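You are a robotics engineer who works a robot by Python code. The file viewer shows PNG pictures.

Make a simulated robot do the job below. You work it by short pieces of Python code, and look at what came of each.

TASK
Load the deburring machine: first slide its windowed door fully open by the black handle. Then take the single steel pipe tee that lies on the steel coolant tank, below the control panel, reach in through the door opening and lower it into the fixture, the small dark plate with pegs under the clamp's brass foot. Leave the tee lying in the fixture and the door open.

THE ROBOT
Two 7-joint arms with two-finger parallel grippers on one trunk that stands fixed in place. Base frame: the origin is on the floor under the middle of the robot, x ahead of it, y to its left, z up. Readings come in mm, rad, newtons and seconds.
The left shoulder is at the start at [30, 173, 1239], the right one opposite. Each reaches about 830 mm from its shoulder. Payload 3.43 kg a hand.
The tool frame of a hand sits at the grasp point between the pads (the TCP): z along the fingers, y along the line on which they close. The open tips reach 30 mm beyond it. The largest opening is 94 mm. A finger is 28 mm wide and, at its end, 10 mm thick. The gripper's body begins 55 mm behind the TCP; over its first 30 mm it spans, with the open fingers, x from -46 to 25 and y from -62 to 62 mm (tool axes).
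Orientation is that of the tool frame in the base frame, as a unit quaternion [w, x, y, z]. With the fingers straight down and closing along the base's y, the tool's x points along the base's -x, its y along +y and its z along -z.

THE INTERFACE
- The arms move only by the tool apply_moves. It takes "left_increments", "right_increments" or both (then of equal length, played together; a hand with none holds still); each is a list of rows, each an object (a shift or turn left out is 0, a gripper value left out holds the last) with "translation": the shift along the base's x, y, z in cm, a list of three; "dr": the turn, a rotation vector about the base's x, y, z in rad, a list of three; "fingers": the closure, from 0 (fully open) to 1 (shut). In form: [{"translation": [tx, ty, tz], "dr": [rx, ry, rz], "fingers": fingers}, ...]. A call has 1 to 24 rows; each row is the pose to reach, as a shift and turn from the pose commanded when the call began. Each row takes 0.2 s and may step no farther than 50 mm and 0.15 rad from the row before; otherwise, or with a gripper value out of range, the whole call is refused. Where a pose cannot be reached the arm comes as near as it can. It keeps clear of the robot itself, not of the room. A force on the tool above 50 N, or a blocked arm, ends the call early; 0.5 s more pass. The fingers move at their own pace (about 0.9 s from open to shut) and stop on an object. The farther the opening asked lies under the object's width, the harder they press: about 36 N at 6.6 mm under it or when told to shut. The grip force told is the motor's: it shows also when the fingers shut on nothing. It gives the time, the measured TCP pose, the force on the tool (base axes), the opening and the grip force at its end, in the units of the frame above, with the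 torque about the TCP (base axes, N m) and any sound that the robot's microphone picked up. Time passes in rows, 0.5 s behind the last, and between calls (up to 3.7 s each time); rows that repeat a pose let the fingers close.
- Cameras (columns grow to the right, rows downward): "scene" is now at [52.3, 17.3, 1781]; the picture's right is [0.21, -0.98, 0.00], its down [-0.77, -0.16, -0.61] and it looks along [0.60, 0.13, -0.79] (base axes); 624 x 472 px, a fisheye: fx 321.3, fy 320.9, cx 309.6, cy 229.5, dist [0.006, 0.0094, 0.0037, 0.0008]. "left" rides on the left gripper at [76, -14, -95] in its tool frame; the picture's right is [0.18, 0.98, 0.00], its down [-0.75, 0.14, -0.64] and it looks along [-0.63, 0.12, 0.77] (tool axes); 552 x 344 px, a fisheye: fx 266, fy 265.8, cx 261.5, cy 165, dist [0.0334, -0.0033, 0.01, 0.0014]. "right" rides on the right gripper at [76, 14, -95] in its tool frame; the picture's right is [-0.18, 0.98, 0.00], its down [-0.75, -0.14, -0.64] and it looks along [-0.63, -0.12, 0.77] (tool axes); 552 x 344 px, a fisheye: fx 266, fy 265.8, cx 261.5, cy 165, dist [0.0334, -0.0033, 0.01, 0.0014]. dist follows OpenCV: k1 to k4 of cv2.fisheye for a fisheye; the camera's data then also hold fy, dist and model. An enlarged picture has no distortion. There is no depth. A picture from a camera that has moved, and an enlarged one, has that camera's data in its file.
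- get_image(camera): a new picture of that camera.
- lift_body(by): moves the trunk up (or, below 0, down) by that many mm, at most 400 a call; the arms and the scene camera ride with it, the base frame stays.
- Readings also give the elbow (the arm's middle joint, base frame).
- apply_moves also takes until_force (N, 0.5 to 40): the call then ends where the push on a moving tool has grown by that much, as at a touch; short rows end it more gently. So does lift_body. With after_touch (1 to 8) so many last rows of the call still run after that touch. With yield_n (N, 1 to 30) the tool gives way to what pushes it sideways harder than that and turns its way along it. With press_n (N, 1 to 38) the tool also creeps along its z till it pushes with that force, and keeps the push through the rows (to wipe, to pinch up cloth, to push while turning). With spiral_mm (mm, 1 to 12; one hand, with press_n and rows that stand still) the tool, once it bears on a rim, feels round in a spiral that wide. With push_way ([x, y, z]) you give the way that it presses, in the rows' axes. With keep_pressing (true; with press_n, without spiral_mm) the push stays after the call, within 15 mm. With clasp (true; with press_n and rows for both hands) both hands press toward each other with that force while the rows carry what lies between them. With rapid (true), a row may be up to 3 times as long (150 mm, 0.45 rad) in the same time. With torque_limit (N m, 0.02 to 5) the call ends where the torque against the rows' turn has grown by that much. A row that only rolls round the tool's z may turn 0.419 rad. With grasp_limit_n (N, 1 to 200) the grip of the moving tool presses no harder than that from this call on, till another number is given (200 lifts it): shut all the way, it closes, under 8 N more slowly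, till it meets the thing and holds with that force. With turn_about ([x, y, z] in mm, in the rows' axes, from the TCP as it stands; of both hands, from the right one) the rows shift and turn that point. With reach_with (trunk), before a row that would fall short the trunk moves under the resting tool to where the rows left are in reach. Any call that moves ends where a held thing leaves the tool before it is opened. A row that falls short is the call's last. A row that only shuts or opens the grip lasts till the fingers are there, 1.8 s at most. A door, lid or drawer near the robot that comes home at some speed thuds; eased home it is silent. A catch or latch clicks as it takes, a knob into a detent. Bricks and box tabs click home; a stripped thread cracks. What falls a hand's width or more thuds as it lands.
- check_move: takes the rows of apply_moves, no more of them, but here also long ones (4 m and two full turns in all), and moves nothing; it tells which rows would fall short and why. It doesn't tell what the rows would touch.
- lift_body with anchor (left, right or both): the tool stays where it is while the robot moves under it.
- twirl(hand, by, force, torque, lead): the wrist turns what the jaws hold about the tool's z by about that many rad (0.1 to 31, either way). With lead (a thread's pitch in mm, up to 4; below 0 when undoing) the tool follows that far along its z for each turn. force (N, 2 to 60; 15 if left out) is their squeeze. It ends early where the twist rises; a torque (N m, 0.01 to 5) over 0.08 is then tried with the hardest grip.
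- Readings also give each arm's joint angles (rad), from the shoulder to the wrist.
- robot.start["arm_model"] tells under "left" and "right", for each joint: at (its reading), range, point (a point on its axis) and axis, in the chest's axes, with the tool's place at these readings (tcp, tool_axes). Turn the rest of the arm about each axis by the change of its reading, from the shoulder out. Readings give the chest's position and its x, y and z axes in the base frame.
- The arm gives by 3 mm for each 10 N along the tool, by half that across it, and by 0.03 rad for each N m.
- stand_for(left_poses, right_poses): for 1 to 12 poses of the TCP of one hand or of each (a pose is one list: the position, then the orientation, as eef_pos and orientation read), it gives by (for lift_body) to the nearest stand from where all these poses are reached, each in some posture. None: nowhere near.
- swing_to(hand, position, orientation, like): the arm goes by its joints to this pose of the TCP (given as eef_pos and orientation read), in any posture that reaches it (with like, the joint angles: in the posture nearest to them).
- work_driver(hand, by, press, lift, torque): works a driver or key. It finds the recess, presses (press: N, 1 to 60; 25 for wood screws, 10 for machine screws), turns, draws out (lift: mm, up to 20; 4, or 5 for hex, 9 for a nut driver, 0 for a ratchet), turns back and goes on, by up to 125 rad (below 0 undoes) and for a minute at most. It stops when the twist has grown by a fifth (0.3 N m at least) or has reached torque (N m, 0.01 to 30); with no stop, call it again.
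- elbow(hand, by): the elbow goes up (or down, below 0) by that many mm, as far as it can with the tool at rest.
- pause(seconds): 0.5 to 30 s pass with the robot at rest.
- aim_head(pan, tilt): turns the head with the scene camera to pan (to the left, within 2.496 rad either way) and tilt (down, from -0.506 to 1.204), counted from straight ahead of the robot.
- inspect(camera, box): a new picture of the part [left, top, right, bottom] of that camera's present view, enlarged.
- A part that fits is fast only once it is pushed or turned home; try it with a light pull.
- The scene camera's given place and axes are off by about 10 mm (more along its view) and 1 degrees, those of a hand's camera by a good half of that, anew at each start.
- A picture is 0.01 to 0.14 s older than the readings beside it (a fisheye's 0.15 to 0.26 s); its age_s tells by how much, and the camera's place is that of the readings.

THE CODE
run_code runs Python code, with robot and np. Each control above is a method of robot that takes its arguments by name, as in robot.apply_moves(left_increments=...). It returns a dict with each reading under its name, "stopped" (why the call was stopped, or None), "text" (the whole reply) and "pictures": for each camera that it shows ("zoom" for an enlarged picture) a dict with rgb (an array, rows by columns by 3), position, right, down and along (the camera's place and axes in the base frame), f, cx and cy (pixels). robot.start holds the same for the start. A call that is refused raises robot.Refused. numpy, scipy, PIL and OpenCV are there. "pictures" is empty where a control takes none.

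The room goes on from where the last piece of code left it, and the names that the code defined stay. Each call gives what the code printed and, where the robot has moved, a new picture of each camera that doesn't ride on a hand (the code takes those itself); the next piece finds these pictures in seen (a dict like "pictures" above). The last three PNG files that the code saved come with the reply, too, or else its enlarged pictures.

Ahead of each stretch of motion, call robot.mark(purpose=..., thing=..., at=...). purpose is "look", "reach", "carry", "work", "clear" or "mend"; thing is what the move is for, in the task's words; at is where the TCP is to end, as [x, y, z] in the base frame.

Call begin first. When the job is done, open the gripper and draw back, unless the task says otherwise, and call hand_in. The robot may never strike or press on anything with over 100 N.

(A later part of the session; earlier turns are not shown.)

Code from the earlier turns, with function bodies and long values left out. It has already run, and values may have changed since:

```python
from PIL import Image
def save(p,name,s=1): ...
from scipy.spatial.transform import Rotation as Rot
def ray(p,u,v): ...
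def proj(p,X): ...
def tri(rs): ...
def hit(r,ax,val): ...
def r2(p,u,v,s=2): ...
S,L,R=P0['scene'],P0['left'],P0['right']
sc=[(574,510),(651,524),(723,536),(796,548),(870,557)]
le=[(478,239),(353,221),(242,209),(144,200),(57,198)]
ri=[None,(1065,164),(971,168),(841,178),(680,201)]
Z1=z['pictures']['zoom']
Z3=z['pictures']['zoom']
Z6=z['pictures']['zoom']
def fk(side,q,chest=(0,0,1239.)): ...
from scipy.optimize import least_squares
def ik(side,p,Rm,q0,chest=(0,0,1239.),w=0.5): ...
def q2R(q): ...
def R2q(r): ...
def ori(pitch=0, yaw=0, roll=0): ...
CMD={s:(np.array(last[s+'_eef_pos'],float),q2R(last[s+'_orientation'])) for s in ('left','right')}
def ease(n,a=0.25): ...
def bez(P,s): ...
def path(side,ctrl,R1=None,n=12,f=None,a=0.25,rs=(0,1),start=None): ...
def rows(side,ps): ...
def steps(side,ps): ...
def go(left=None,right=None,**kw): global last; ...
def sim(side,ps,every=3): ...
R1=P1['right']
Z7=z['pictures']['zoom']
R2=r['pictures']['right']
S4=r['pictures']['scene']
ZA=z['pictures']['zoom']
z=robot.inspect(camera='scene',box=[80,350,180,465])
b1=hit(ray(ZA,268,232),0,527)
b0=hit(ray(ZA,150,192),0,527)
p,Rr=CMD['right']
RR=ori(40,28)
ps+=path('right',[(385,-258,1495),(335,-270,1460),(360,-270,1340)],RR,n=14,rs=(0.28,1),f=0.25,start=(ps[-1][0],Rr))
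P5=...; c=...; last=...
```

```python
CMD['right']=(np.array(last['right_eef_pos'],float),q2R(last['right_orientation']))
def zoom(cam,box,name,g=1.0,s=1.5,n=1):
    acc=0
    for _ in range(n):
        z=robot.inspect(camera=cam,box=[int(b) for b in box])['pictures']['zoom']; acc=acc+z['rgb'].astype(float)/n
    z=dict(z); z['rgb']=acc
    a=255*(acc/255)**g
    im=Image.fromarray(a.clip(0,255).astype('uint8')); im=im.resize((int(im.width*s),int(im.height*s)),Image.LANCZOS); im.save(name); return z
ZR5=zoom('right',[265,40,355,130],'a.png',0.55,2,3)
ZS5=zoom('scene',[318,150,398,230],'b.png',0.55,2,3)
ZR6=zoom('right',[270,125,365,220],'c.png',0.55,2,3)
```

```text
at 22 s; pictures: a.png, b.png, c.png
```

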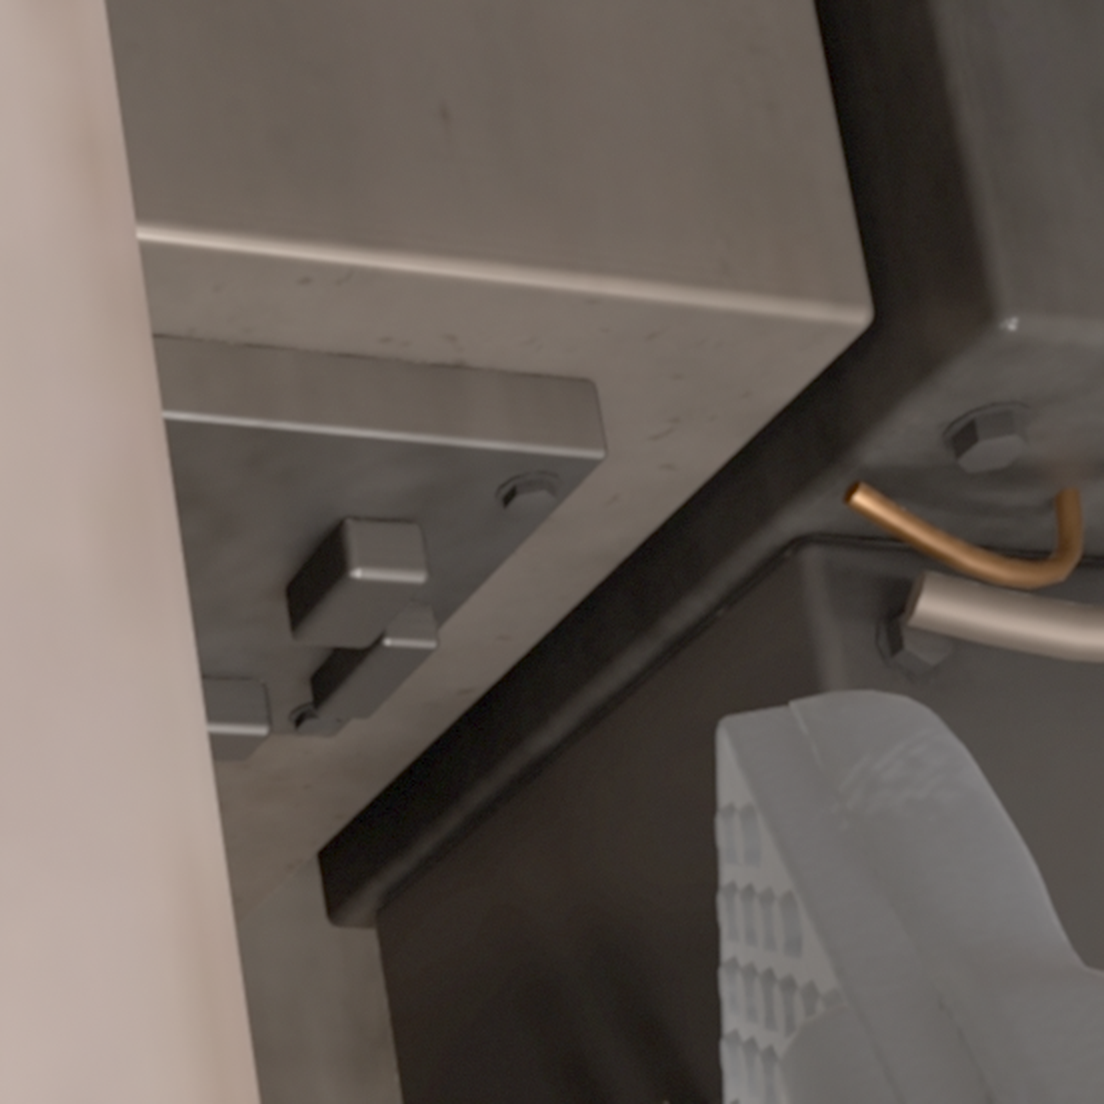

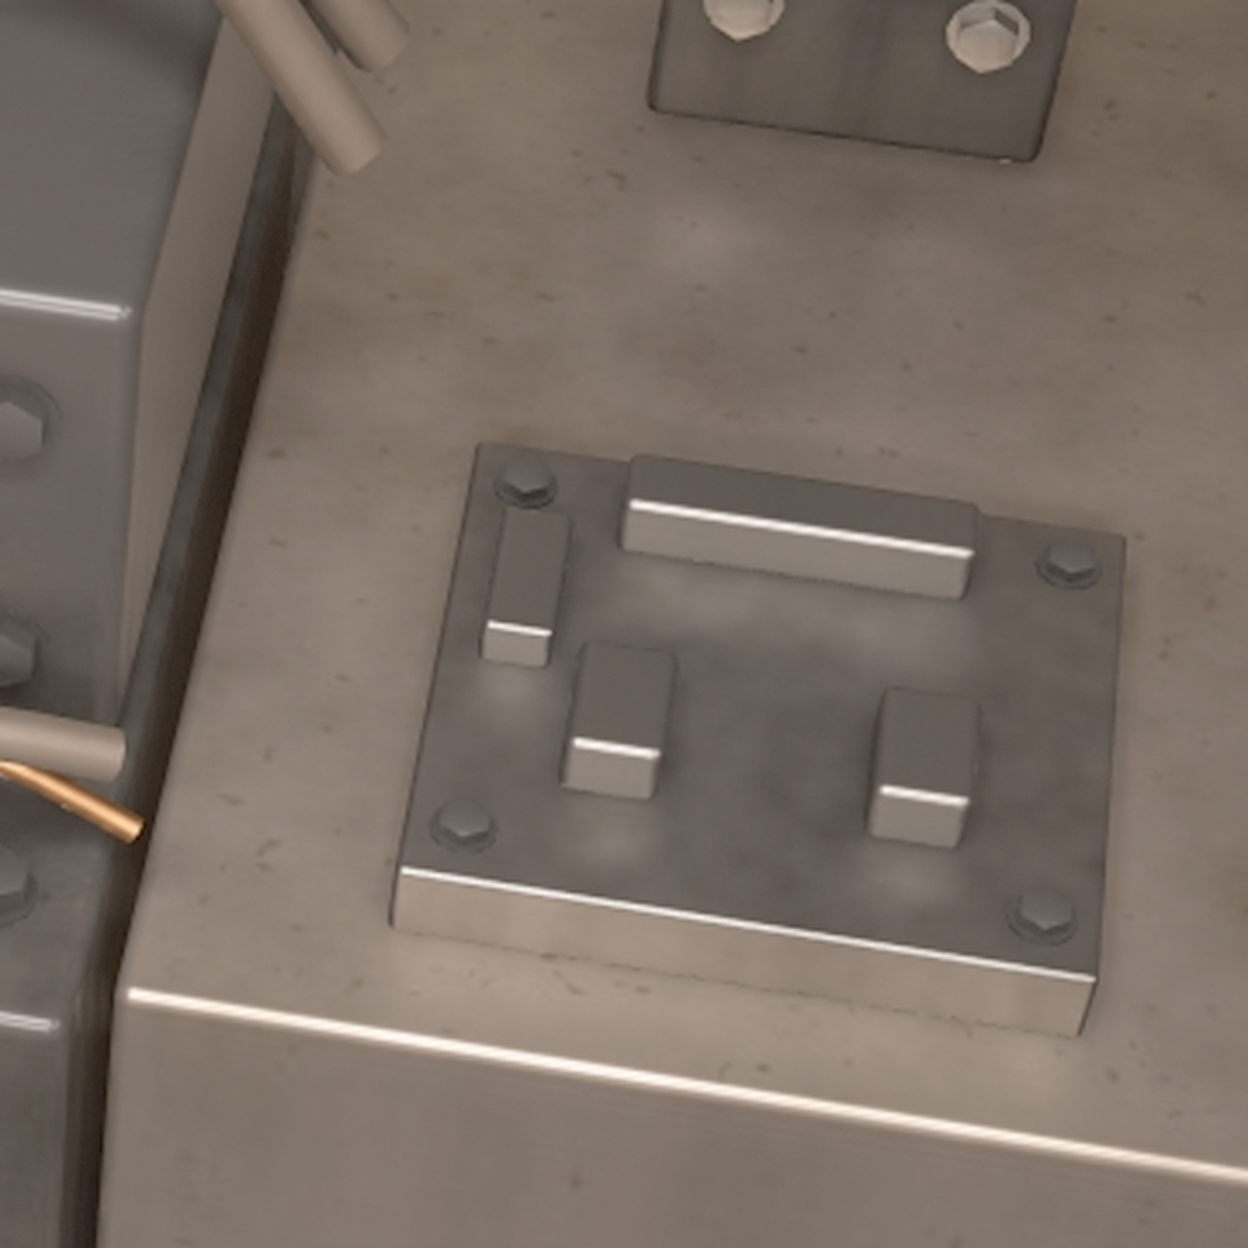

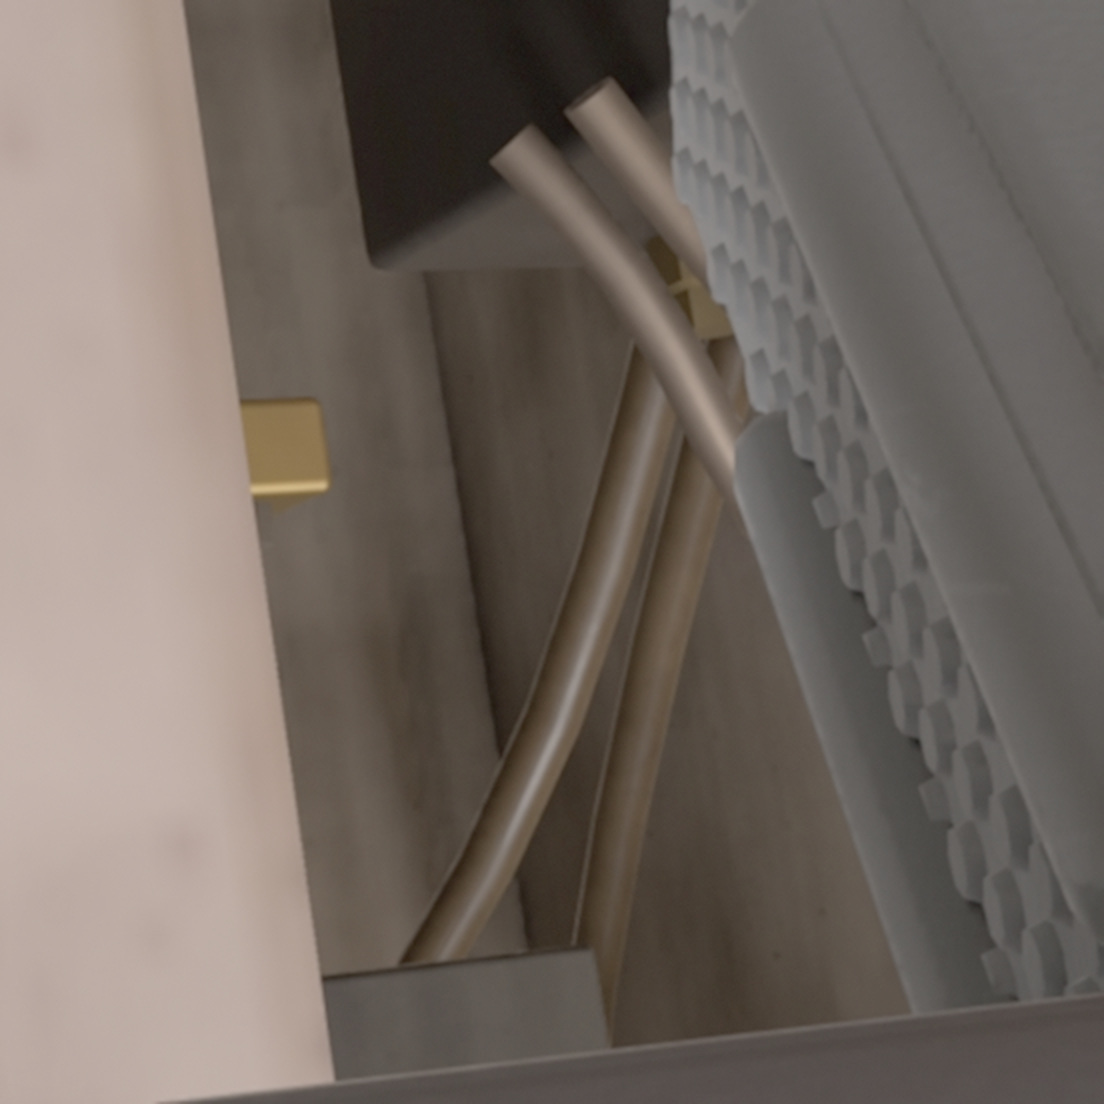

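```python
ZR7=zoom('right',[455,10,552,107],'a.png',0.7,2,2)
ZL5=zoom('left',[20,10,190,180],'b.png',0.7,2,2)
ZS6=zoom('scene',[345,85,425,165],'c.png',0.55,1.5,2)
```

```text
at 22 s; pictures: a.png, b.png, c.png
```

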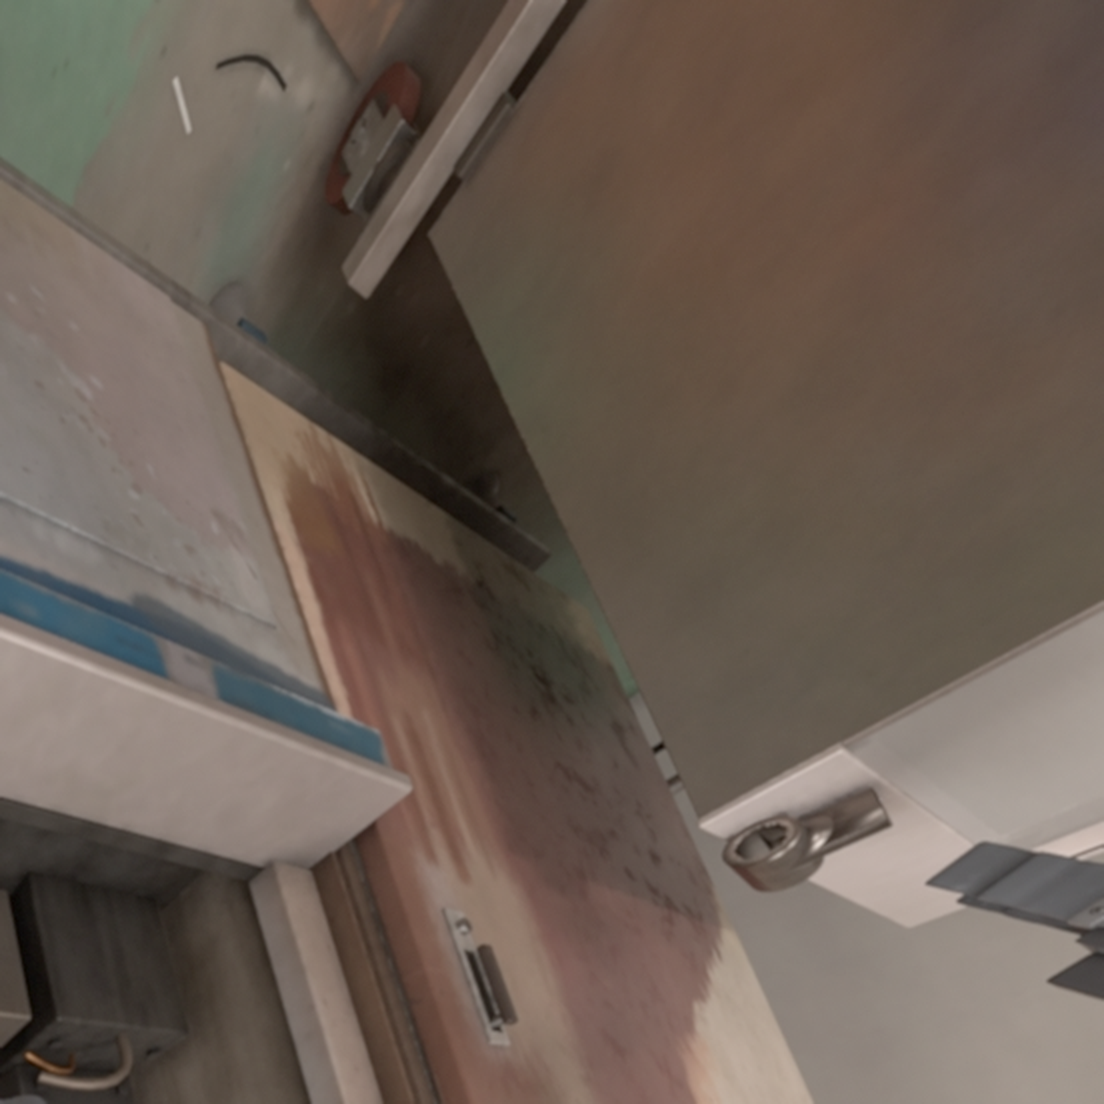

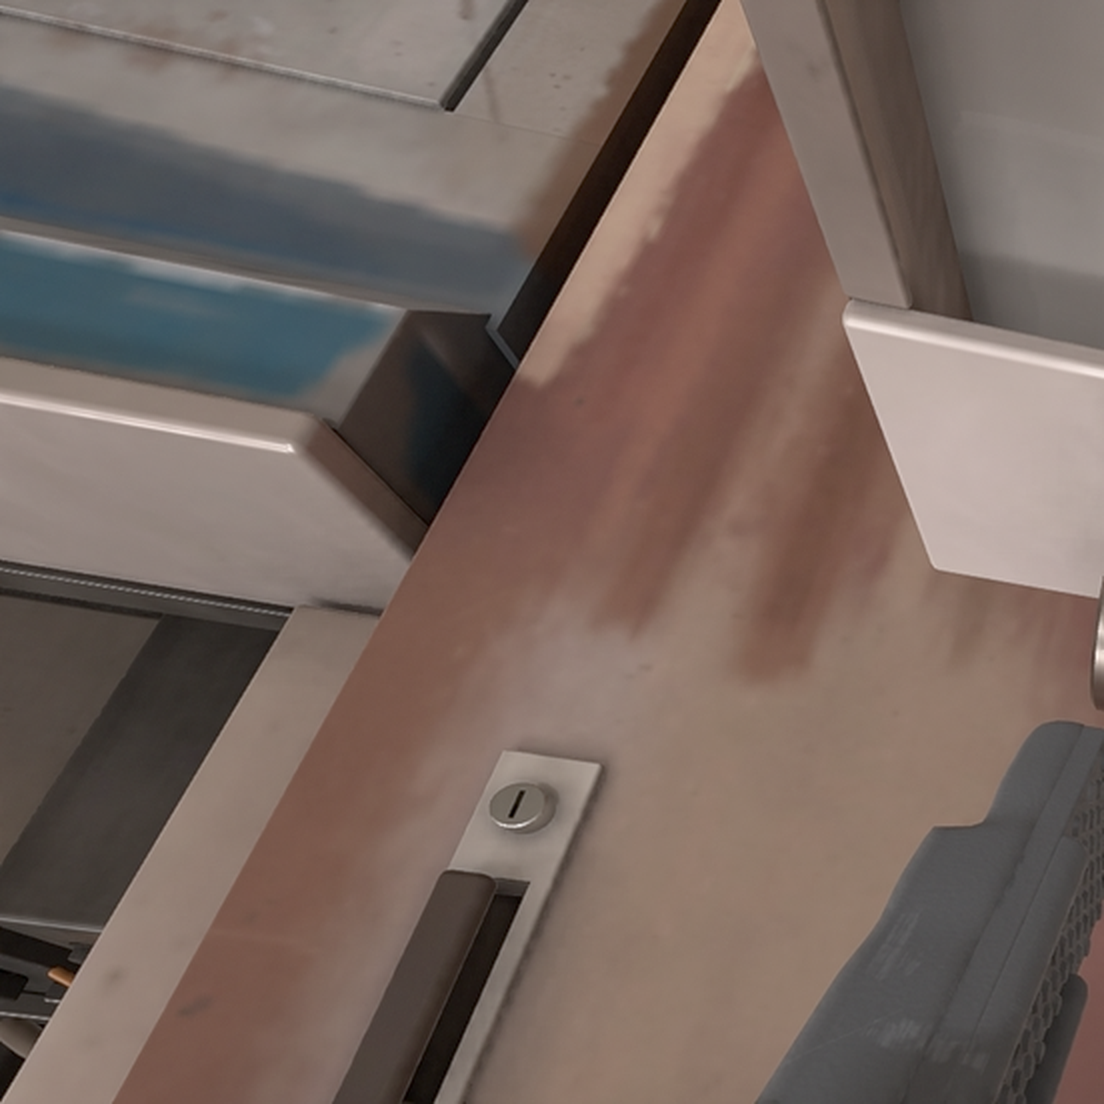

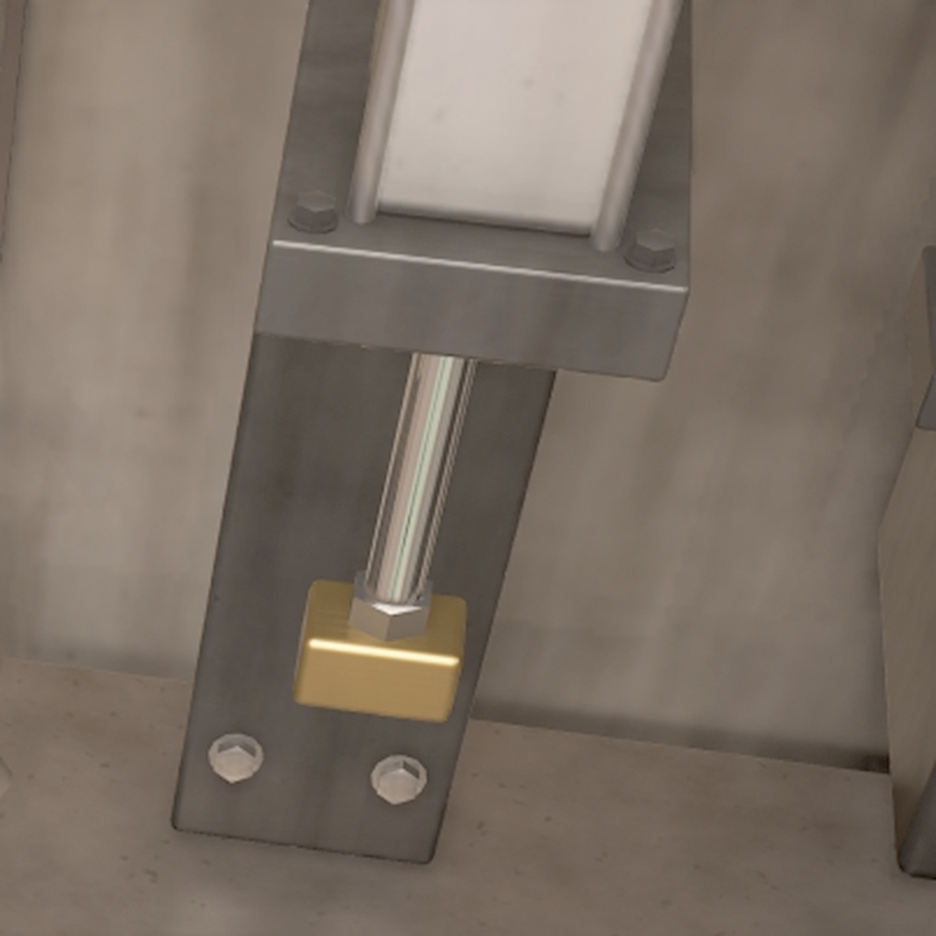

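```python
ZL6=zoom('left',[150,15,370,235],'a.png',0.7,2,2)
ZS7=zoom('scene',[92,238,162,308],'b.png',0.7,2,2)
ZS8=zoom('scene',[465,240,545,320],'c.png',0.7,1.5,2)
```

```text
at 22 s; pictures: a.png, b.png, c.png
```

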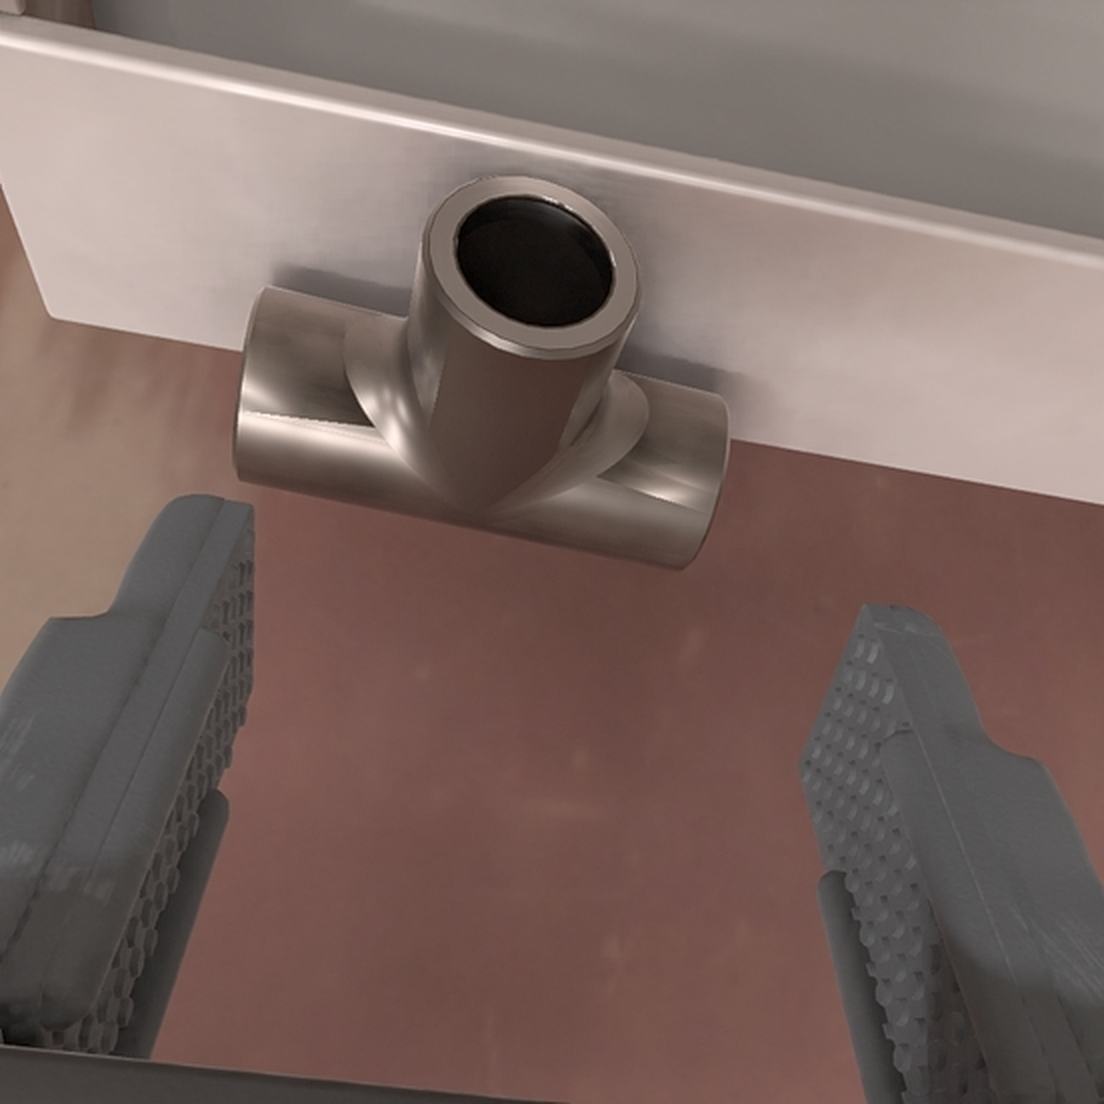

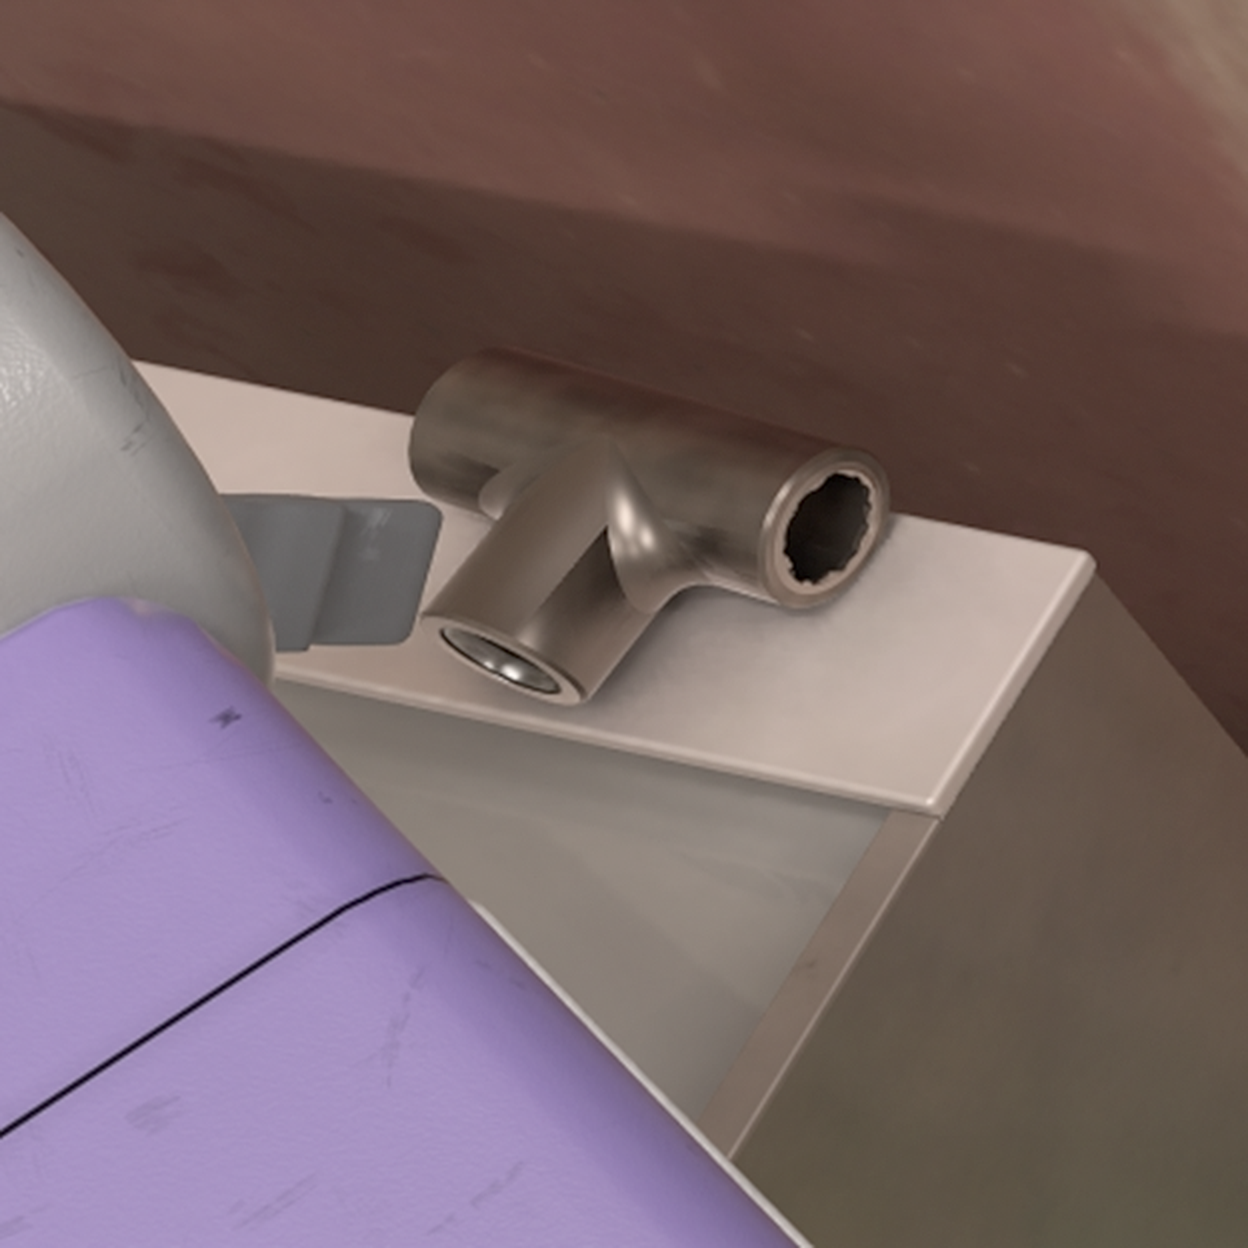

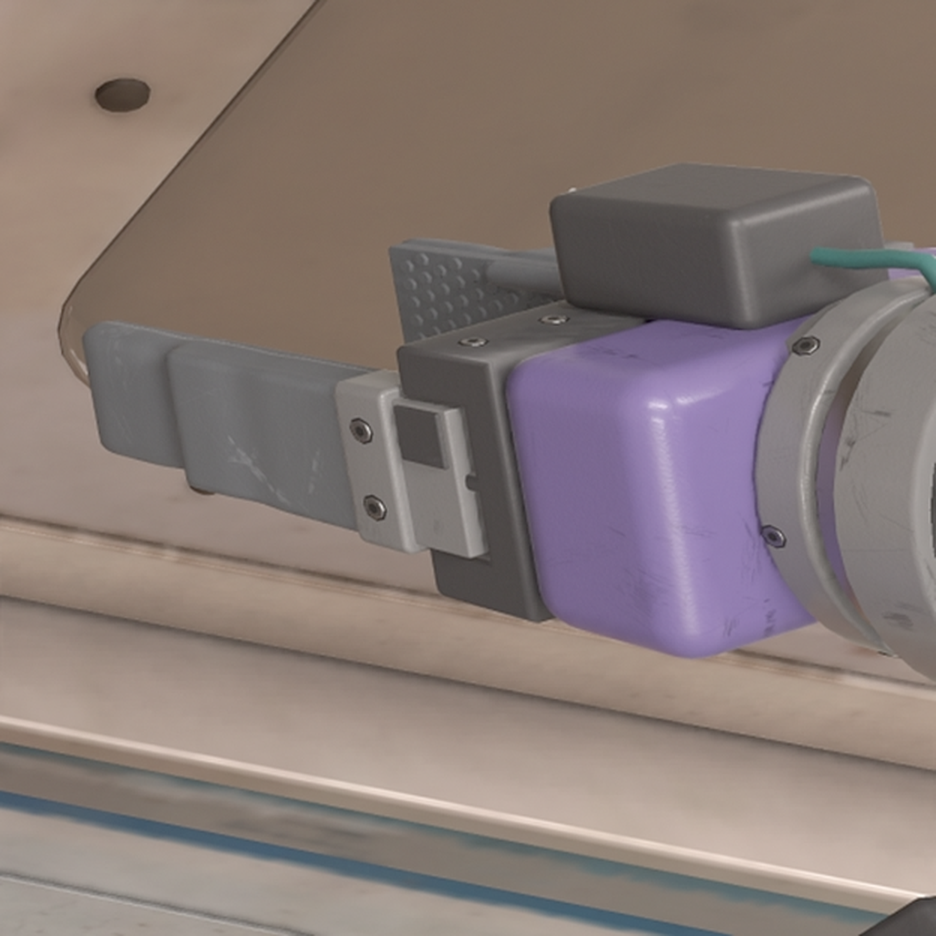

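```python
OBS=[]  # (point, cam, shot, pic, u, v, scale, sigma_rad)
def ob(n,cam,shot,p,u,v,s=2,sg=None):
    OBS.append((n,cam,shot,p,(u+.5)/s-.5,(v+.5)/s-.5,sg or (0.003 if p.get('model')=='fisheye' else 0.0012)))
for i,(a,b,c) in enumerate(zip(sc,le,ri)):
    ob(f'rv{i}','scene','S0',S,*a); ob(f'rv{i}','left','L0',L,*b,sg=0.008 if i==1 else None)
    if c: ob(f'rv{i}','right','R0',R,*c)
ob('r1','scene','S0',Z1,418,223,1); ob('r1','right','R1',Z7,216,504,1)
ob('r2','scene','S0',S,551,278); ob('r2','right','R1',Z7,121,134,1); ob('r2','right','R2',R2,342,84)
ob('r3','scene','S0',S,562,413); ob('r3','left','L0',L,468,425)
ob('key','scene','S0',Z6,79,457,1); ob('key','left','L0',L,765,261); ob('key','left','L5',ZL5,516,803); ob('key','right','R5',ZR7,465,926)
ob('tf','scene','S5',ZS7,1088,553); ob('tf','left','L0',Z3,44,311,1); ob('tf','left','L5',ZL5,934,568); ob('tf','right','R5',ZR7,701,825)
ob('tn','scene','S5',ZS7,932,803); ob('tn','left','L0',Z3,139,187,1); ob('tn','left','L5',ZL5,848,322,sg=.003); ob('tn','right','R5',ZR7,839,749)
ob('sill','left','L5',ZL5,290,447); ob('sill','right','R5',ZR7,410,787); ob('sill','scene','S0',Z6,199,571,1); ob('sill','left','L0',L,662,171)
ob('run','scene','S5',ZS7,828,529); ob('run','left','L0',Z3,171,314,1); ob('run','right','R5',ZR7,762,843)
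ob('br','scene','S5',ZS7,501,661); ob('br','left','L5',ZL6,535,259); ob('br','left','L0',Z3,332,245,1)
for n,a,b in [('table',(128,993),(870,318)),('pl',(403,870),(604,456)),('plb',(394,925),(594,380)),('pegl',(573,742),(426,577)),('pegr',(659,754),(355,573)),('fence',(630,503),(268,731)),('cu',(138,830),(853,494)),('stopl',(488,625),(437,644))]:
    ob(n,'scene','S5',ZS5,*a); ob(n,'right','R5',ZR5,*b)
for n,a,b in [('foot',(310,642),(327,486)),('footb',(296,702),(317,400)),('clamp',(255,333),(592,949))]:
    ob(n,'scene','S5',ZS6,*a,1.5); ob(n,'right','R5',ZR6,*b)
ob('hose','scene','S5',ZS5,358,152); ob('hose','right','R5',ZR6,511,142)
ob('rvo','scene','S5',ZS8,122,95,1.5); ob('rvo','right','R5',P5['right'],378,195)
ob('green','scene','S0',S,237,256); ob('green','right','R1',R1,1061,73); ob('green','right','R5',P5['right'],1053,396)
KNOWN={}
def toolpt(rd,side,v): return np.array(rd[side+'_eef_pos'])+q2R(rd[side+'_orientation']).apply(v)
rd5=last
for n,v,uv in [('f1',(14,-37.4,30),(252,504)),('f2',(-14,-37.4,30),(253,680)),('f3',(14,37.4,30),(865,604)),('f4',(-14,37.4,30),(800,768))]:
    KNOWN[n]=(toolpt(rd5,'left',v),1.2); ob(n,'left','L5',ZL6,*uv,sg=.003)
ob('f2','right','R5',ZR7,926,883,sg=.002); ob('f4','right','R5',ZR7,1048,981,sg=.002)
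KNOWN['g1']=(toolpt(rd5,'right',(-14,-35.2,30)),1.5); ob('g1','scene','S5',ZS8,389,248,1.5)
CAL={c:np.zeros(6) for c in ('scene','left','right')}; SH={}
def cal(p,cam,shot=None,e=None):
    if e is None: e=CAL[cam]+SH.get(shot,0)
    M=np.array([p['right'],p['down'],p['along']]).T
    M2=M@Rot.from_rotvec(e[3:]).as_matrix(); q=dict(p)
    q['position']=np.array(p['position'])+M@e[:3]; q['right'],q['down'],q['along']=M2.T; return q
def BA():
    global PT
    names=sorted({o[0] for o in OBS}); shots=sorted({o[2] for o in OBS}); cams=list(CAL)
    X0=[KNOWN[n][0] if n in KNOWN else tri([ray(cal(o[3],o[1]),o[4],o[5]) for o in OBS if o[0]==n])[0] for n in names]
    Ms=np.array([np.array([o[3]['right'],o[3]['down'],o[3]['along']]).T for o in OBS]); Ps=np.array([o[3]['position'] for o in OBS])
    dl=np.array([M.T@ray(o[3],o[4],o[5])[1] for M,o in zip(Ms,OBS)]); sg=np.array([o[6] for o in OBS])
    ci=[cams.index(o[1]) for o in OBS]; si=[shots.index(o[2]) for o in OBS]; ni=[names.index(o[0]) for o in OBS]
    def un(x): return x[:18].reshape(3,6),x[18:18+6*len(shots)].reshape(-1,6),x[18+6*len(shots):].reshape(-1,3)
    def f(x):
        C,Sx,X=un(x); e=C[ci]+Sx[si]
        d=np.einsum('nij,ni->nj',Ms,X[ni]-Ps)-e[:,:3]; d=Rot.from_rotvec(e[:,3:]).inv().apply(d); d/=np.linalg.norm(d,axis=1)[:,None]
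        r=[((d-dl)/sg[:,None]).ravel(),(C/np.array([[7,7,12,.012,.012,.012],[4,4,6,.007,.007,.007],[4,4,6,.007,.007,.007]])).ravel(),(Sx/np.array([.9,.9,.9,.002,.002,.002])).ravel()]
        r+=[(X[names.index(n)]-v)/s for n,(v,s) in KNOWN.items()]
        return np.concatenate(r)
    s=least_squares(f,np.r_[np.zeros(18+6*len(shots)),np.ravel(X0)],x_scale='jac',loss='soft_l1',f_scale=2)
    C,Sx,X=un(s.x)
    for c,e in zip(cams,C): CAL[c]=e; print(c,e[:3],np.degrees(e[3:]))
    for c,e in zip(shots,Sx): SH[c]=e
    PT=dict(zip(names,X)); res=np.linalg.norm(s.fun[:3*len(OBS)].reshape(-1,3),axis=1)
    print('rms',np.sqrt((res**2).mean()),[(o[0],o[2],round(float(r),1)) for o,r in zip(OBS,res) if r>1.8])
BA()
for n,v in PT.items(): print(n,v.round(1))
zs=cal(ZS5,'scene','S5'); zt=np.mean([PT[k][2] for k in ('pegl','pegr','fence')])
FX=dict(fence=[(630,503),(973,553),(978,506),(634,455)],pegL=[(573,742),(659,754),(677,653),(586,641)],pegR=[(881,789),(969,801),(981,698),(888,686)])
for n,c in FX.items(): print(n,[hit(r2(zs,*uv),2,zt).round(1) for uv in c])
print('stop',[hit(r2(zs,*uv),2,PT['stopl'][2]).round(1) for uv in [(488,625),(551,633),(572,515),(506,507)]])
print('plate',[hit(r2(zs,*uv),2,PT['pl'][2]).round(1) for uv in [(403,870),(1093,979),(1126,537),(480,441)]])
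```

```text
scene [-0.762  9.169 -1.481] [ 0.514  1.096 -0.108]
left [ 0.795 -3.885 -0.62 ] [ 0.141 -0.29   0.346]
right [-1.     0.493  1.573] [ 0.054 -0.161 -0.122]
rms 4.568938523237464 [('hose', 'S5', 15.0), ('hose', 'R5', 3.6), ('f2', 'R5', 2.4), ('f4', 'R5', 37.3)]
br [ 336.2  662.9 1002.8]
clamp [ 771.7    8.4 1366. ]
cu [ 720.1   86.9 1052.2]
f1 [ 303.8  632.4 1078.7]
f2 [ 328.6  632.2 1090.5]
f3 [ 303.7  707.8 1078.8]
f4 [ 325.7  707.6 1093.1]
fence [ 837.4   -5.1 1057.1]
foot [ 800.9  -21.5 1261.2]
footb [ 800.3  -21.2 1242. ]
g1 [ 403.3 -297.3 1324.5]
green [ 493.4  525.7 1441.1]
hose [ 834.4   62.5 1169.1]
key [ 497.2  419.2 1022.4]
pegl [ 761.2   -0.7 1056.4]
pegr [ 760.8  -19.1 1057. ]
pl [ 730.9   30.4 1041.4]
plb [ 730.7   30.8 1023. ]
r1 [ 519.7  171.6 1612.3]
r2 [ 519.2  171.3 1421.7]
r3 [ 521.6  169.7 1226.6]
run [ 380.6  608.5 1006.5]
rv0 [ 515.1  162.1 1040.8]
rv1 [ 522.9   55.4 1025.4]
rv2 [ 521.8  -46.3 1027.3]
rv3 [ 522.  -151.  1027.2]
rv4 [ 521.1 -256.1 1036. ]
rvo [ 519.4 -299.3 1227.9]
sill [471.9 331.1 922.1]
stopl [ 796.1   21.5 1053.3]
table [ 701.8   84.2 1020.6]
tf [396.4 563.2 984.3]
tn [331.5 564.  983.2]
fence [array([ 838.1,   -5.2, 1056.8]), array([ 838.3,  -81.8, 1056.8]), array([ 853.9,  -82.1, 1056.8]), array([ 854. ,   -4.5, 1056.8])]
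pegL [array([ 761. ,   -0.7, 1056.8]), array([ 761.3,  -19.2, 1056.8]), array([ 792.7,  -20.1, 1056.8]), array([ 792.2,   -0.2, 1056.8])]
pegR [array([ 761.1,  -66.6, 1056.8]), array([ 761.5,  -85.2, 1056.8]), array([ 793. ,  -86.1, 1056.8]), array([ 792.4,  -66. , 1056.8])]
stop [array([ 796.2,   21.4, 1053.3]), array([ 796.7,    7.5, 1053.3]), array([ 835.3,    7.1, 1053.3]), array([ 834.7,   21.9, 1053.3])]
plate [array([ 730.7,   30.5, 1041.4]), array([ 730.6, -116. , 1041.4]), array([ 868.2, -118. , 1041.4]), array([ 868.6,   30.5, 1041.4])]
at 22 s; pictures: none, as the robot has not moved
```

```python
OBS[:]=[o for o in OBS if o[0]!='hose' and not (o[0]=='f4' and o[2]=='R5')]
BA()
for n,v in PT.items(): print(n,v.round(1),end='; ')
def fixprint():
    zs=cal(ZS5,'scene','S5'); zt=np.mean([PT[k][2] for k in ('pegl','pegr','fence')])
    for n,c in FX.items(): print(n,[hit(r2(zs,*uv),2,zt).round(1) for uv in c])
    print('stop',[hit(r2(zs,*uv),2,PT['stopl'][2]).round(1) for uv in [(488,625),(551,633),(572,515),(506,507)]])
    print('plate',[hit(r2(zs,*uv),2,PT['pl'][2]).round(1) for uv in [(403,870),(1093,979),(1126,537),(480,441)]])
print(); fixprint()
zr=cal(ZR5,'right','R5'); print('peg h',[hit(r2(zr,*uv),0,PT['pegl'][0]).round(1) for uv in [(380,520),(388,577)]])
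zs=cal(ZS5,'scene','S5'); print('peg h',[hit(r2(zs,*uv),0,PT['pegl'][0]).round(1) for uv in [(608,796),(615,747)]])
zl=cal(ZL6,'left','L5'); z7=cal(ZS7,'scene','S5'); z3=cal(Z3,'left','L0')
sil_run=[r2(zl,*uv) for uv in [(275,287),(340,301),(660,380),(715,393),(245,482),(400,510),(550,541),(675,568)]]+[r2(z7,*uv) for uv in [(510,348),(680,397),(850,448),(720,588),(790,606),(450,504)]]
sil_br=[r2(zl,*uv) for uv in [(421,245),(409,315),(634,320),(614,368)]]+[r2(z7,*uv) for uv in [(430,609),(495,524),(590,696),(650,618)]]
rim_br=[r2(zl,*uv) for uv in [(520,175),(460,188),(580,195),(630,245),(430,220)]]
rim_a=[r2(zl,*uv) for uv in [(250,315),(238,380),(233,450)]]+[r2(z7,*uv) for uv in [(891,500),(872,565),(830,603)]]
rim_b=[r2(zl,*uv) for uv in [(730,420),(724,480),(700,550)]]+[r2(z7,*uv) for uv in [(408,455),(425,397),(470,355)]]
def teeres(x):
    c=x[:3]; a=np.array([-np.sin(x[3]),np.cos(x[3]),0]); b=np.array([-np.cos(x[3]),-np.sin(x[3]),0]); r,h,hb=x[4:]
    out=[]
    for rs_,ax in ((sil_run,a),(sil_br,b)):
        for o,d in rs_:
            n=np.cross(ax,d); n/=np.linalg.norm(n); out.append(abs((o-c)@n)-r)
    th=np.linspace(0,2*np.pi,721)
    for rs_,cc,u in ((rim_br,c+b*hb,a),(rim_a,c-a*h,b),(rim_b,c+a*h,b)):
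        C=cc+(r-.3)*(np.outer(np.cos(th),u)+np.outer(np.sin(th),[0,0,1]))
        for o,d in rs_: out.append(np.linalg.norm(np.cross(C-o,d),axis=1).min())
    out+=list((c-a*h-PT['run'])*.5)+list((c+b*hb-PT['br'])*.5)
    return np.array(out)
s=least_squares(teeres,[383,660,1004,0,18,50,50]); TEE=s.x; print(TEE,np.degrees(TEE[3]),s.fun.round(1))
```

```text
scene [ 1.135  8.722 -2.505] [ 0.461  0.853 -0.201]
left [ 0.619 -3.472 -2.317] [ 0.24  -0.116  0.234]
right [-1.067  0.708  0.752] [ 0.047  0.02  -0.001]
rms 0.4115978299504262 []
br [ 332.2  662.4 1005.9]; clamp [ 770.3    9.8 1366.8]; cu [ 718.3   88.8 1053.2]; f1 [ 303.7  631.8 1078.7]; f2 [ 327.7  631.9 1091.1]; f3 [ 303.6  707.9 1078.6]; f4 [ 327.5  708.3 1092.2]; fence [ 836.1   -2.7 1057.6]; foot [ 799.8  -19.7 1261.9]; footb [ 799.2  -19.4 1242.6]; g1 [ 403.7 -296.9 1324.5]; green [ 491.4  526.6 1442. ]; key [ 494.3  420.7 1024.1]; pegl [ 759.9    1.5 1057. ]; pegr [ 759.6  -16.9 1057.5]; pl [ 729.4   32.5 1042.1]; plb [ 729.2   32.9 1023.7]; r1 [ 519.4  172.1 1612.9]; r2 [ 518.6  172.  1421.8]; r3 [ 519.9  170.8 1228.1]; run [ 376.8  608.3 1009.7]; rv0 [ 513.3  163.5 1042.4]; rv1 [ 522.2   57.  1026.9]; rv2 [ 521.2  -44.7 1028.4]; rv3 [ 521.7 -149.6 1027.9]; rv4 [ 521.1 -254.8 1036.2]; rvo [ 520.1 -298.5 1227.3]; sill [469.4 332.6 924.2]; stopl [ 794.6   23.8 1053.9]; table [ 699.9   86.2 1021.6]; tf [392.9 563.9 986.7]; tn [328.2 564.5 985.9]; 
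fence [array([ 836.3,   -2.7, 1057.4]), array([ 836.7,  -79.2, 1057.4]), array([ 852.2,  -79.4, 1057.4]), array([ 852.2,   -1.9, 1057.4])]
pegL [array([ 759.4,    1.6, 1057.4]), array([ 759.8,  -16.9, 1057.4]), array([ 791.1,  -17.7, 1057.4]), array([ 790.5,    2.2, 1057.4])]
pegR [array([ 759.6,  -64.3, 1057.4]), array([ 760.1,  -82.9, 1057.4]), array([ 791.5,  -83.6, 1057.4]), array([ 790.9,  -63.5, 1057.4])]
stop [array([ 794.4,   23.8, 1053.9]), array([ 794.9,    9.9, 1053.9]), array([ 833.4,    9.6, 1053.9]), array([ 832.8,   24.5, 1053.9])]
plate [array([ 728.9,   32.7, 1042.1]), array([ 729.1, -113.6, 1042.1]), array([ 866.3, -115.1, 1042.1]), array([ 866.4,   33.2, 1042.1])]
peg h [array([ 759.9,   -8.2, 1043.6]), array([ 759.9,   -8.4, 1057.7])]
peg h [array([ 759.9,   -8. , 1042.3]), array([ 759.9,   -7.4, 1057.4])]
[ 381.941  658.105 1005.848   -0.087   18.662   47.562   49.481] -4.9709924784417225 [-0.2  0.2  0.3  0.4  0.8 -0.2 -0.5 -0.4 -0.   0.1 -0.2  0.2 -0.5 -0.4  0.3  0.3  0.5  0.7 -0.7  0.2 -0.  -0.3  0.   0.2  0.1  0.1  0.1  0.2  0.2  0.3  0.2
  0.4  0.2  0.   0.1  0.2  0.4  0.4  0.1  0.5  1.2 -1.9  0.2 -0.  -0. ]
at 22 s; pictures: none, as the robot has not moved
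```

```python
PIT=72
def grasp_tcp(c,yaw,pit=PIT,back=27,d=5):
    Rg=ori(pit,yaw,-180); corner=np.array(c)+Rot.from_euler('z',yaw,degrees=True).apply([-back,0,-d])
    return corner-Rg.apply([-14,0,30]),Rg
G,RG=grasp_tcp([381.9,658.1,1005.5],-5); F,RF=grasp_tcp([813.8,-41,1061],0); print(G,F)
def epath(p0,ctrl,e0,ectrl,n,f=None,a=0.25):
    uu=np.linspace(0,1,401); pts=np.array([bez([p0]+list(ctrl),u) for u in uu]); es=np.array([bez([e0]+list(ectrl),u) for u in uu])
    dl=np.hypot(np.linalg.norm(np.diff(pts,axis=0),axis=1),330*np.radians(np.linalg.norm(np.diff(es,axis=0),axis=1)))
    l=np.r_[0,np.cumsum(dl)]; l/=l[-1]; out=[]
    for s in ease(n,a):
        u=np.interp(s,l,uu); out.append((bez([p0]+list(ctrl),u),ori(*bez([e0]+list(ectrl),u)),f))
    return out
PRE=G+[-28,2.5,32]
p1=epath(CMD['left'][0],[(285,668,1105),PRE],(30,0,0),[(50,-2,-110),(PIT,-5,-180)],24,f=0.38,a=0.1)
print(steps('left',p1))
def simq(ps,q,every=2,pr=True):
    ch=np.array(last['chest position']); Q=[]
    for i,(p,Rr,_) in enumerate(ps):
        q,e=ik('left',p,Rr.as_matrix(),q,ch); pts=fk('left',q,ch)[2]; Q.append(q)
        if pr and (i%every==0 or i==len(ps)-1): print(i,p.round(),q.round(2),round(e,1),'elbow',pts[3].round(),'wrist',pts[5].round())
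    return Q
Q1=simq(p1+[(G,RG,None),(G+[0,0,60],RG,None)],np.array(last['left_joint angles']),3)
OVER=F+[-15,0,40]
for q0 in ([-.6,1,-.5,.9,.9,-.5,1.5],[-.2,1,-1.2,.9,1.5,-.5,1.5],[0,1.2,-1.6,.9,1.8,-.5,1.5]):
    simq([(OVER,RF,None)],np.array(q0))
print(robot.check_move(left_increments=rows('left',p1))['text'])
print(robot.stand_for(left_poses=[list(map(float,G))+R2q(RG),list(map(float,F))+R2q(RF)])['text'])
zs=cal(P5['scene'],'scene','S5'); zr=cal(P5['right'],'right','R5')
print('jamb',hit(r2(zs,514,511),2,924),hit(r2(zs,484,513),2,924),hit(r2(zr,836,43),2,924),'cab edge',hit(r2(zs,385,290),0,497),hit(r2(zs,462,530),0,497))
```

```text
[ 330.889  662.563 1023.085] [ 762.595  -41.    1078.585]
(np.float64(5.4220000778089235), 0.14688803888394078)
0 [ 300.  670. 1110.] [ 0.77  0.58 -0.71  1.36  0.97  1.02 -1.79] 0.0 elbow [ 157.  406. 1424.] wrist [ 197.  670. 1287.]
3 [ 297.  670. 1108.] [ 0.79  0.59 -0.72  1.39  1.08  1.05 -1.5 ] 0.0 elbow [ 154.  409. 1422.] wrist [ 181.  670. 1277.]
6 [ 295.  669. 1105.] [ 0.83  0.6  -0.71  1.42  1.19  1.09 -1.17] 0.0 elbow [ 150.  414. 1418.] wrist [ 165.  671. 1264.]
9 [ 293.  668. 1101.] [ 0.87  0.62 -0.7   1.44  1.3   1.15 -0.84] 0.0 elbow [ 147.  421. 1410.] wrist [ 149.  672. 1246.]
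12 [ 293.  668. 1094.] [ 0.92  0.65 -0.67  1.45  1.4   1.21 -0.5 ] 0.0 elbow [ 143.  430. 1399.] wrist [ 136.  674. 1225.]
15 [ 294.  667. 1085.] [ 0.98  0.69 -0.63  1.44  1.49  1.29 -0.16] 0.0 elbow [ 139.  441. 1385.] wrist [ 124.  676. 1199.]
18 [ 297.  666. 1074.] [ 1.05  0.75 -0.57  1.42  1.58  1.37  0.2 ] 0.0 elbow [ 133.  453. 1364.] wrist [ 115.  678. 1168.]
21 [ 301.  665. 1060.] [ 1.12  0.83 -0.5   1.37  1.65  1.45  0.56] 0.0 elbow [ 127.  466. 1338.] wrist [ 109.  681. 1130.]
24 [ 331.  663. 1023.] [ 1.12  0.94 -0.45  1.28  1.71  1.42  0.66] 0.0 elbow [ 138.  472. 1302.] wrist [ 137.  680. 1086.]
25 [ 331.  663. 1083.] [ 1.08  0.8  -0.47  1.37  1.66  1.43  0.72] 0.0 elbow [ 135.  459. 1349.] wrist [ 137.  680. 1146.]
0 [ 748.  -41. 1119.] [-0.39  1.28 -0.12  1.08  0.83 -0.57  2.3 ] 0.0 elbow [ 325.   82. 1334.] wrist [ 553.  -41. 1182.]
0 [ 748.  -41. 1119.] [-0.52  1.31 -0.37  1.08  0.89 -0.47  2.47] 0.0 elbow [ 314.   52. 1337.] wrist [ 553.  -41. 1182.]
0 [ 748.  -41. 1119.] [-0.86  1.76 -1.45  1.08  2.56  0.16  1.87] 0.0 elbow [ 261.  -53. 1251.] wrist [ 553.  -41. 1182.]
every row is in reach
by: -100.0
jamb [564.182 281.425 924.   ] [549.67 328.   924.  ] [559.606 291.478 924.   ] cab edge [ 497.     344.306 1402.467] [497.    342.496 949.366]
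at 22 s; pictures: scene
```

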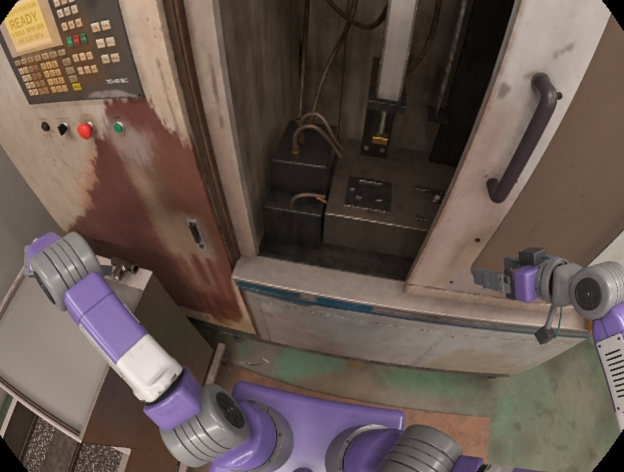

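```python
for nm,(p,Rr) in dict(G=(G,RG),F=(F,RF),OVER=(OVER,RF),PRE=(PRE,RG)).items():
    print(nm,robot.stand_for(left_poses=[list(map(float,p))+R2q(Rr)])['text'])
for pit in (55,60,65,80):
    p,Rr=grasp_tcp([813.8,-41,1061],0,pit); print(pit,robot.stand_for(left_poses=[list(map(float,p))+R2q(Rr)])['text'])
seq=p1[3::4]+[(G,RG,None),(G+[0,0,70],RG,None),(np.array([350,450,1130.]),ori(55,-15,-180),None),(np.array([400,280,1130.]),ori(45,-20,-180),None),(np.array([480,120,1130.]),ori(45,-20,-180),None),(np.array([600,0,1130.]),ori(55,-12,-180),None),(np.array([690,-35,1125.]),ori(66,-4,-180),None),(OVER,RF,None),(F,RF,None)]
print(len(seq),robot.check_move(left_increments=rows('left',seq))['text'])
simq(seq,np.array(last['left_joint angles']),1);
```

```text
G by: -100.0
F by: -100.0
OVER by: 0.0
PRE by: -100.0
55 by: None
60 by: None
65 by: -100.0
80 by: -100.0
15 every row is in reach
0 [ 297.  670. 1108.] [ 0.79  0.59 -0.71  1.39  1.07  1.05 -1.5 ] 0.0 elbow [ 154.  409. 1422.] wrist [ 181.  670. 1277.]
1 [ 294.  669. 1104.] [ 0.84  0.6  -0.7   1.43  1.22  1.11 -1.06] 0.0 elbow [ 148.  417. 1416.] wrist [ 159.  672. 1258.]
2 [ 293.  668. 1096.] [ 0.91  0.63 -0.67  1.44  1.36  1.19 -0.61] 0.0 elbow [ 143.  427. 1404.] wrist [ 140.  673. 1233.]
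3 [ 294.  667. 1085.] [ 0.99  0.69 -0.61  1.44  1.49  1.28 -0.15] 0.0 elbow [ 137.  441. 1385.] wrist [ 124.  676. 1199.]
4 [ 298.  666. 1070.] [ 1.08  0.77 -0.53  1.4   1.59  1.39  0.32] 0.0 elbow [ 129.  458. 1357.] wrist [ 113.  679. 1156.]
5 [ 303.  665. 1055.] [ 1.15  0.85 -0.46  1.35  1.65  1.47  0.66] 0.0 elbow [ 123.  470. 1330.] wrist [ 109.  682. 1118.]
6 [ 331.  663. 1023.] [ 1.13  0.94 -0.43  1.28  1.69  1.41  0.65] 0.0 elbow [ 136.  472. 1303.] wrist [ 137.  680. 1086.]
7 [ 331.  663. 1093.] [ 1.08  0.77 -0.46  1.38  1.64  1.42  0.73] 0.0 elbow [ 132.  457. 1357.] wrist [ 137.  680. 1156.]
8 [ 350.  450. 1130.] [ 0.76  0.23 -0.36  2.15  1.39  0.88  0.58] 0.0 elbow [  98.  355. 1498.] wrist [ 188.  493. 1248.]
9 [ 400.  280. 1130.] [ 0.41  0.12 -0.12  2.43  1.78  0.34  0.47] 0.0 elbow [  96.  313. 1523.] wrist [ 264.  330. 1275.]
10 [ 480.  120. 1130.] [-0.56  0.45 -0.58  2.31  2.65  0.32  0.16] 0.0 elbow [ 180.  201. 1524.] wrist [ 344.  170. 1275.]
11 [ 600.    0. 1130.] [-0.91  0.98 -0.81  1.85  2.86  0.35  0.59] 0.0 elbow [ 222.   32. 1458.] wrist [ 436.   35. 1248.]
12 [ 690.  -35. 1125.] [-0.98  1.48 -1.15  1.44  2.86  0.29  1.18] 0.0 elbow [ 235.  -56. 1339.] wrist [ 503.  -22. 1208.]
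13 [ 748.  -41. 1119.] [-0.85  1.7  -1.35  1.08  2.86  0.13  1.46] 0.0 elbow [ 265.  -48. 1266.] wrist [ 553.  -41. 1182.]
14 [ 763.  -41. 1079.] [-0.76  1.81 -1.42  0.92  2.86  0.09  1.57] 0.0 elbow [ 280.  -33. 1225.] wrist [ 568.  -41. 1142.]
at 22 s; pictures: scene
```

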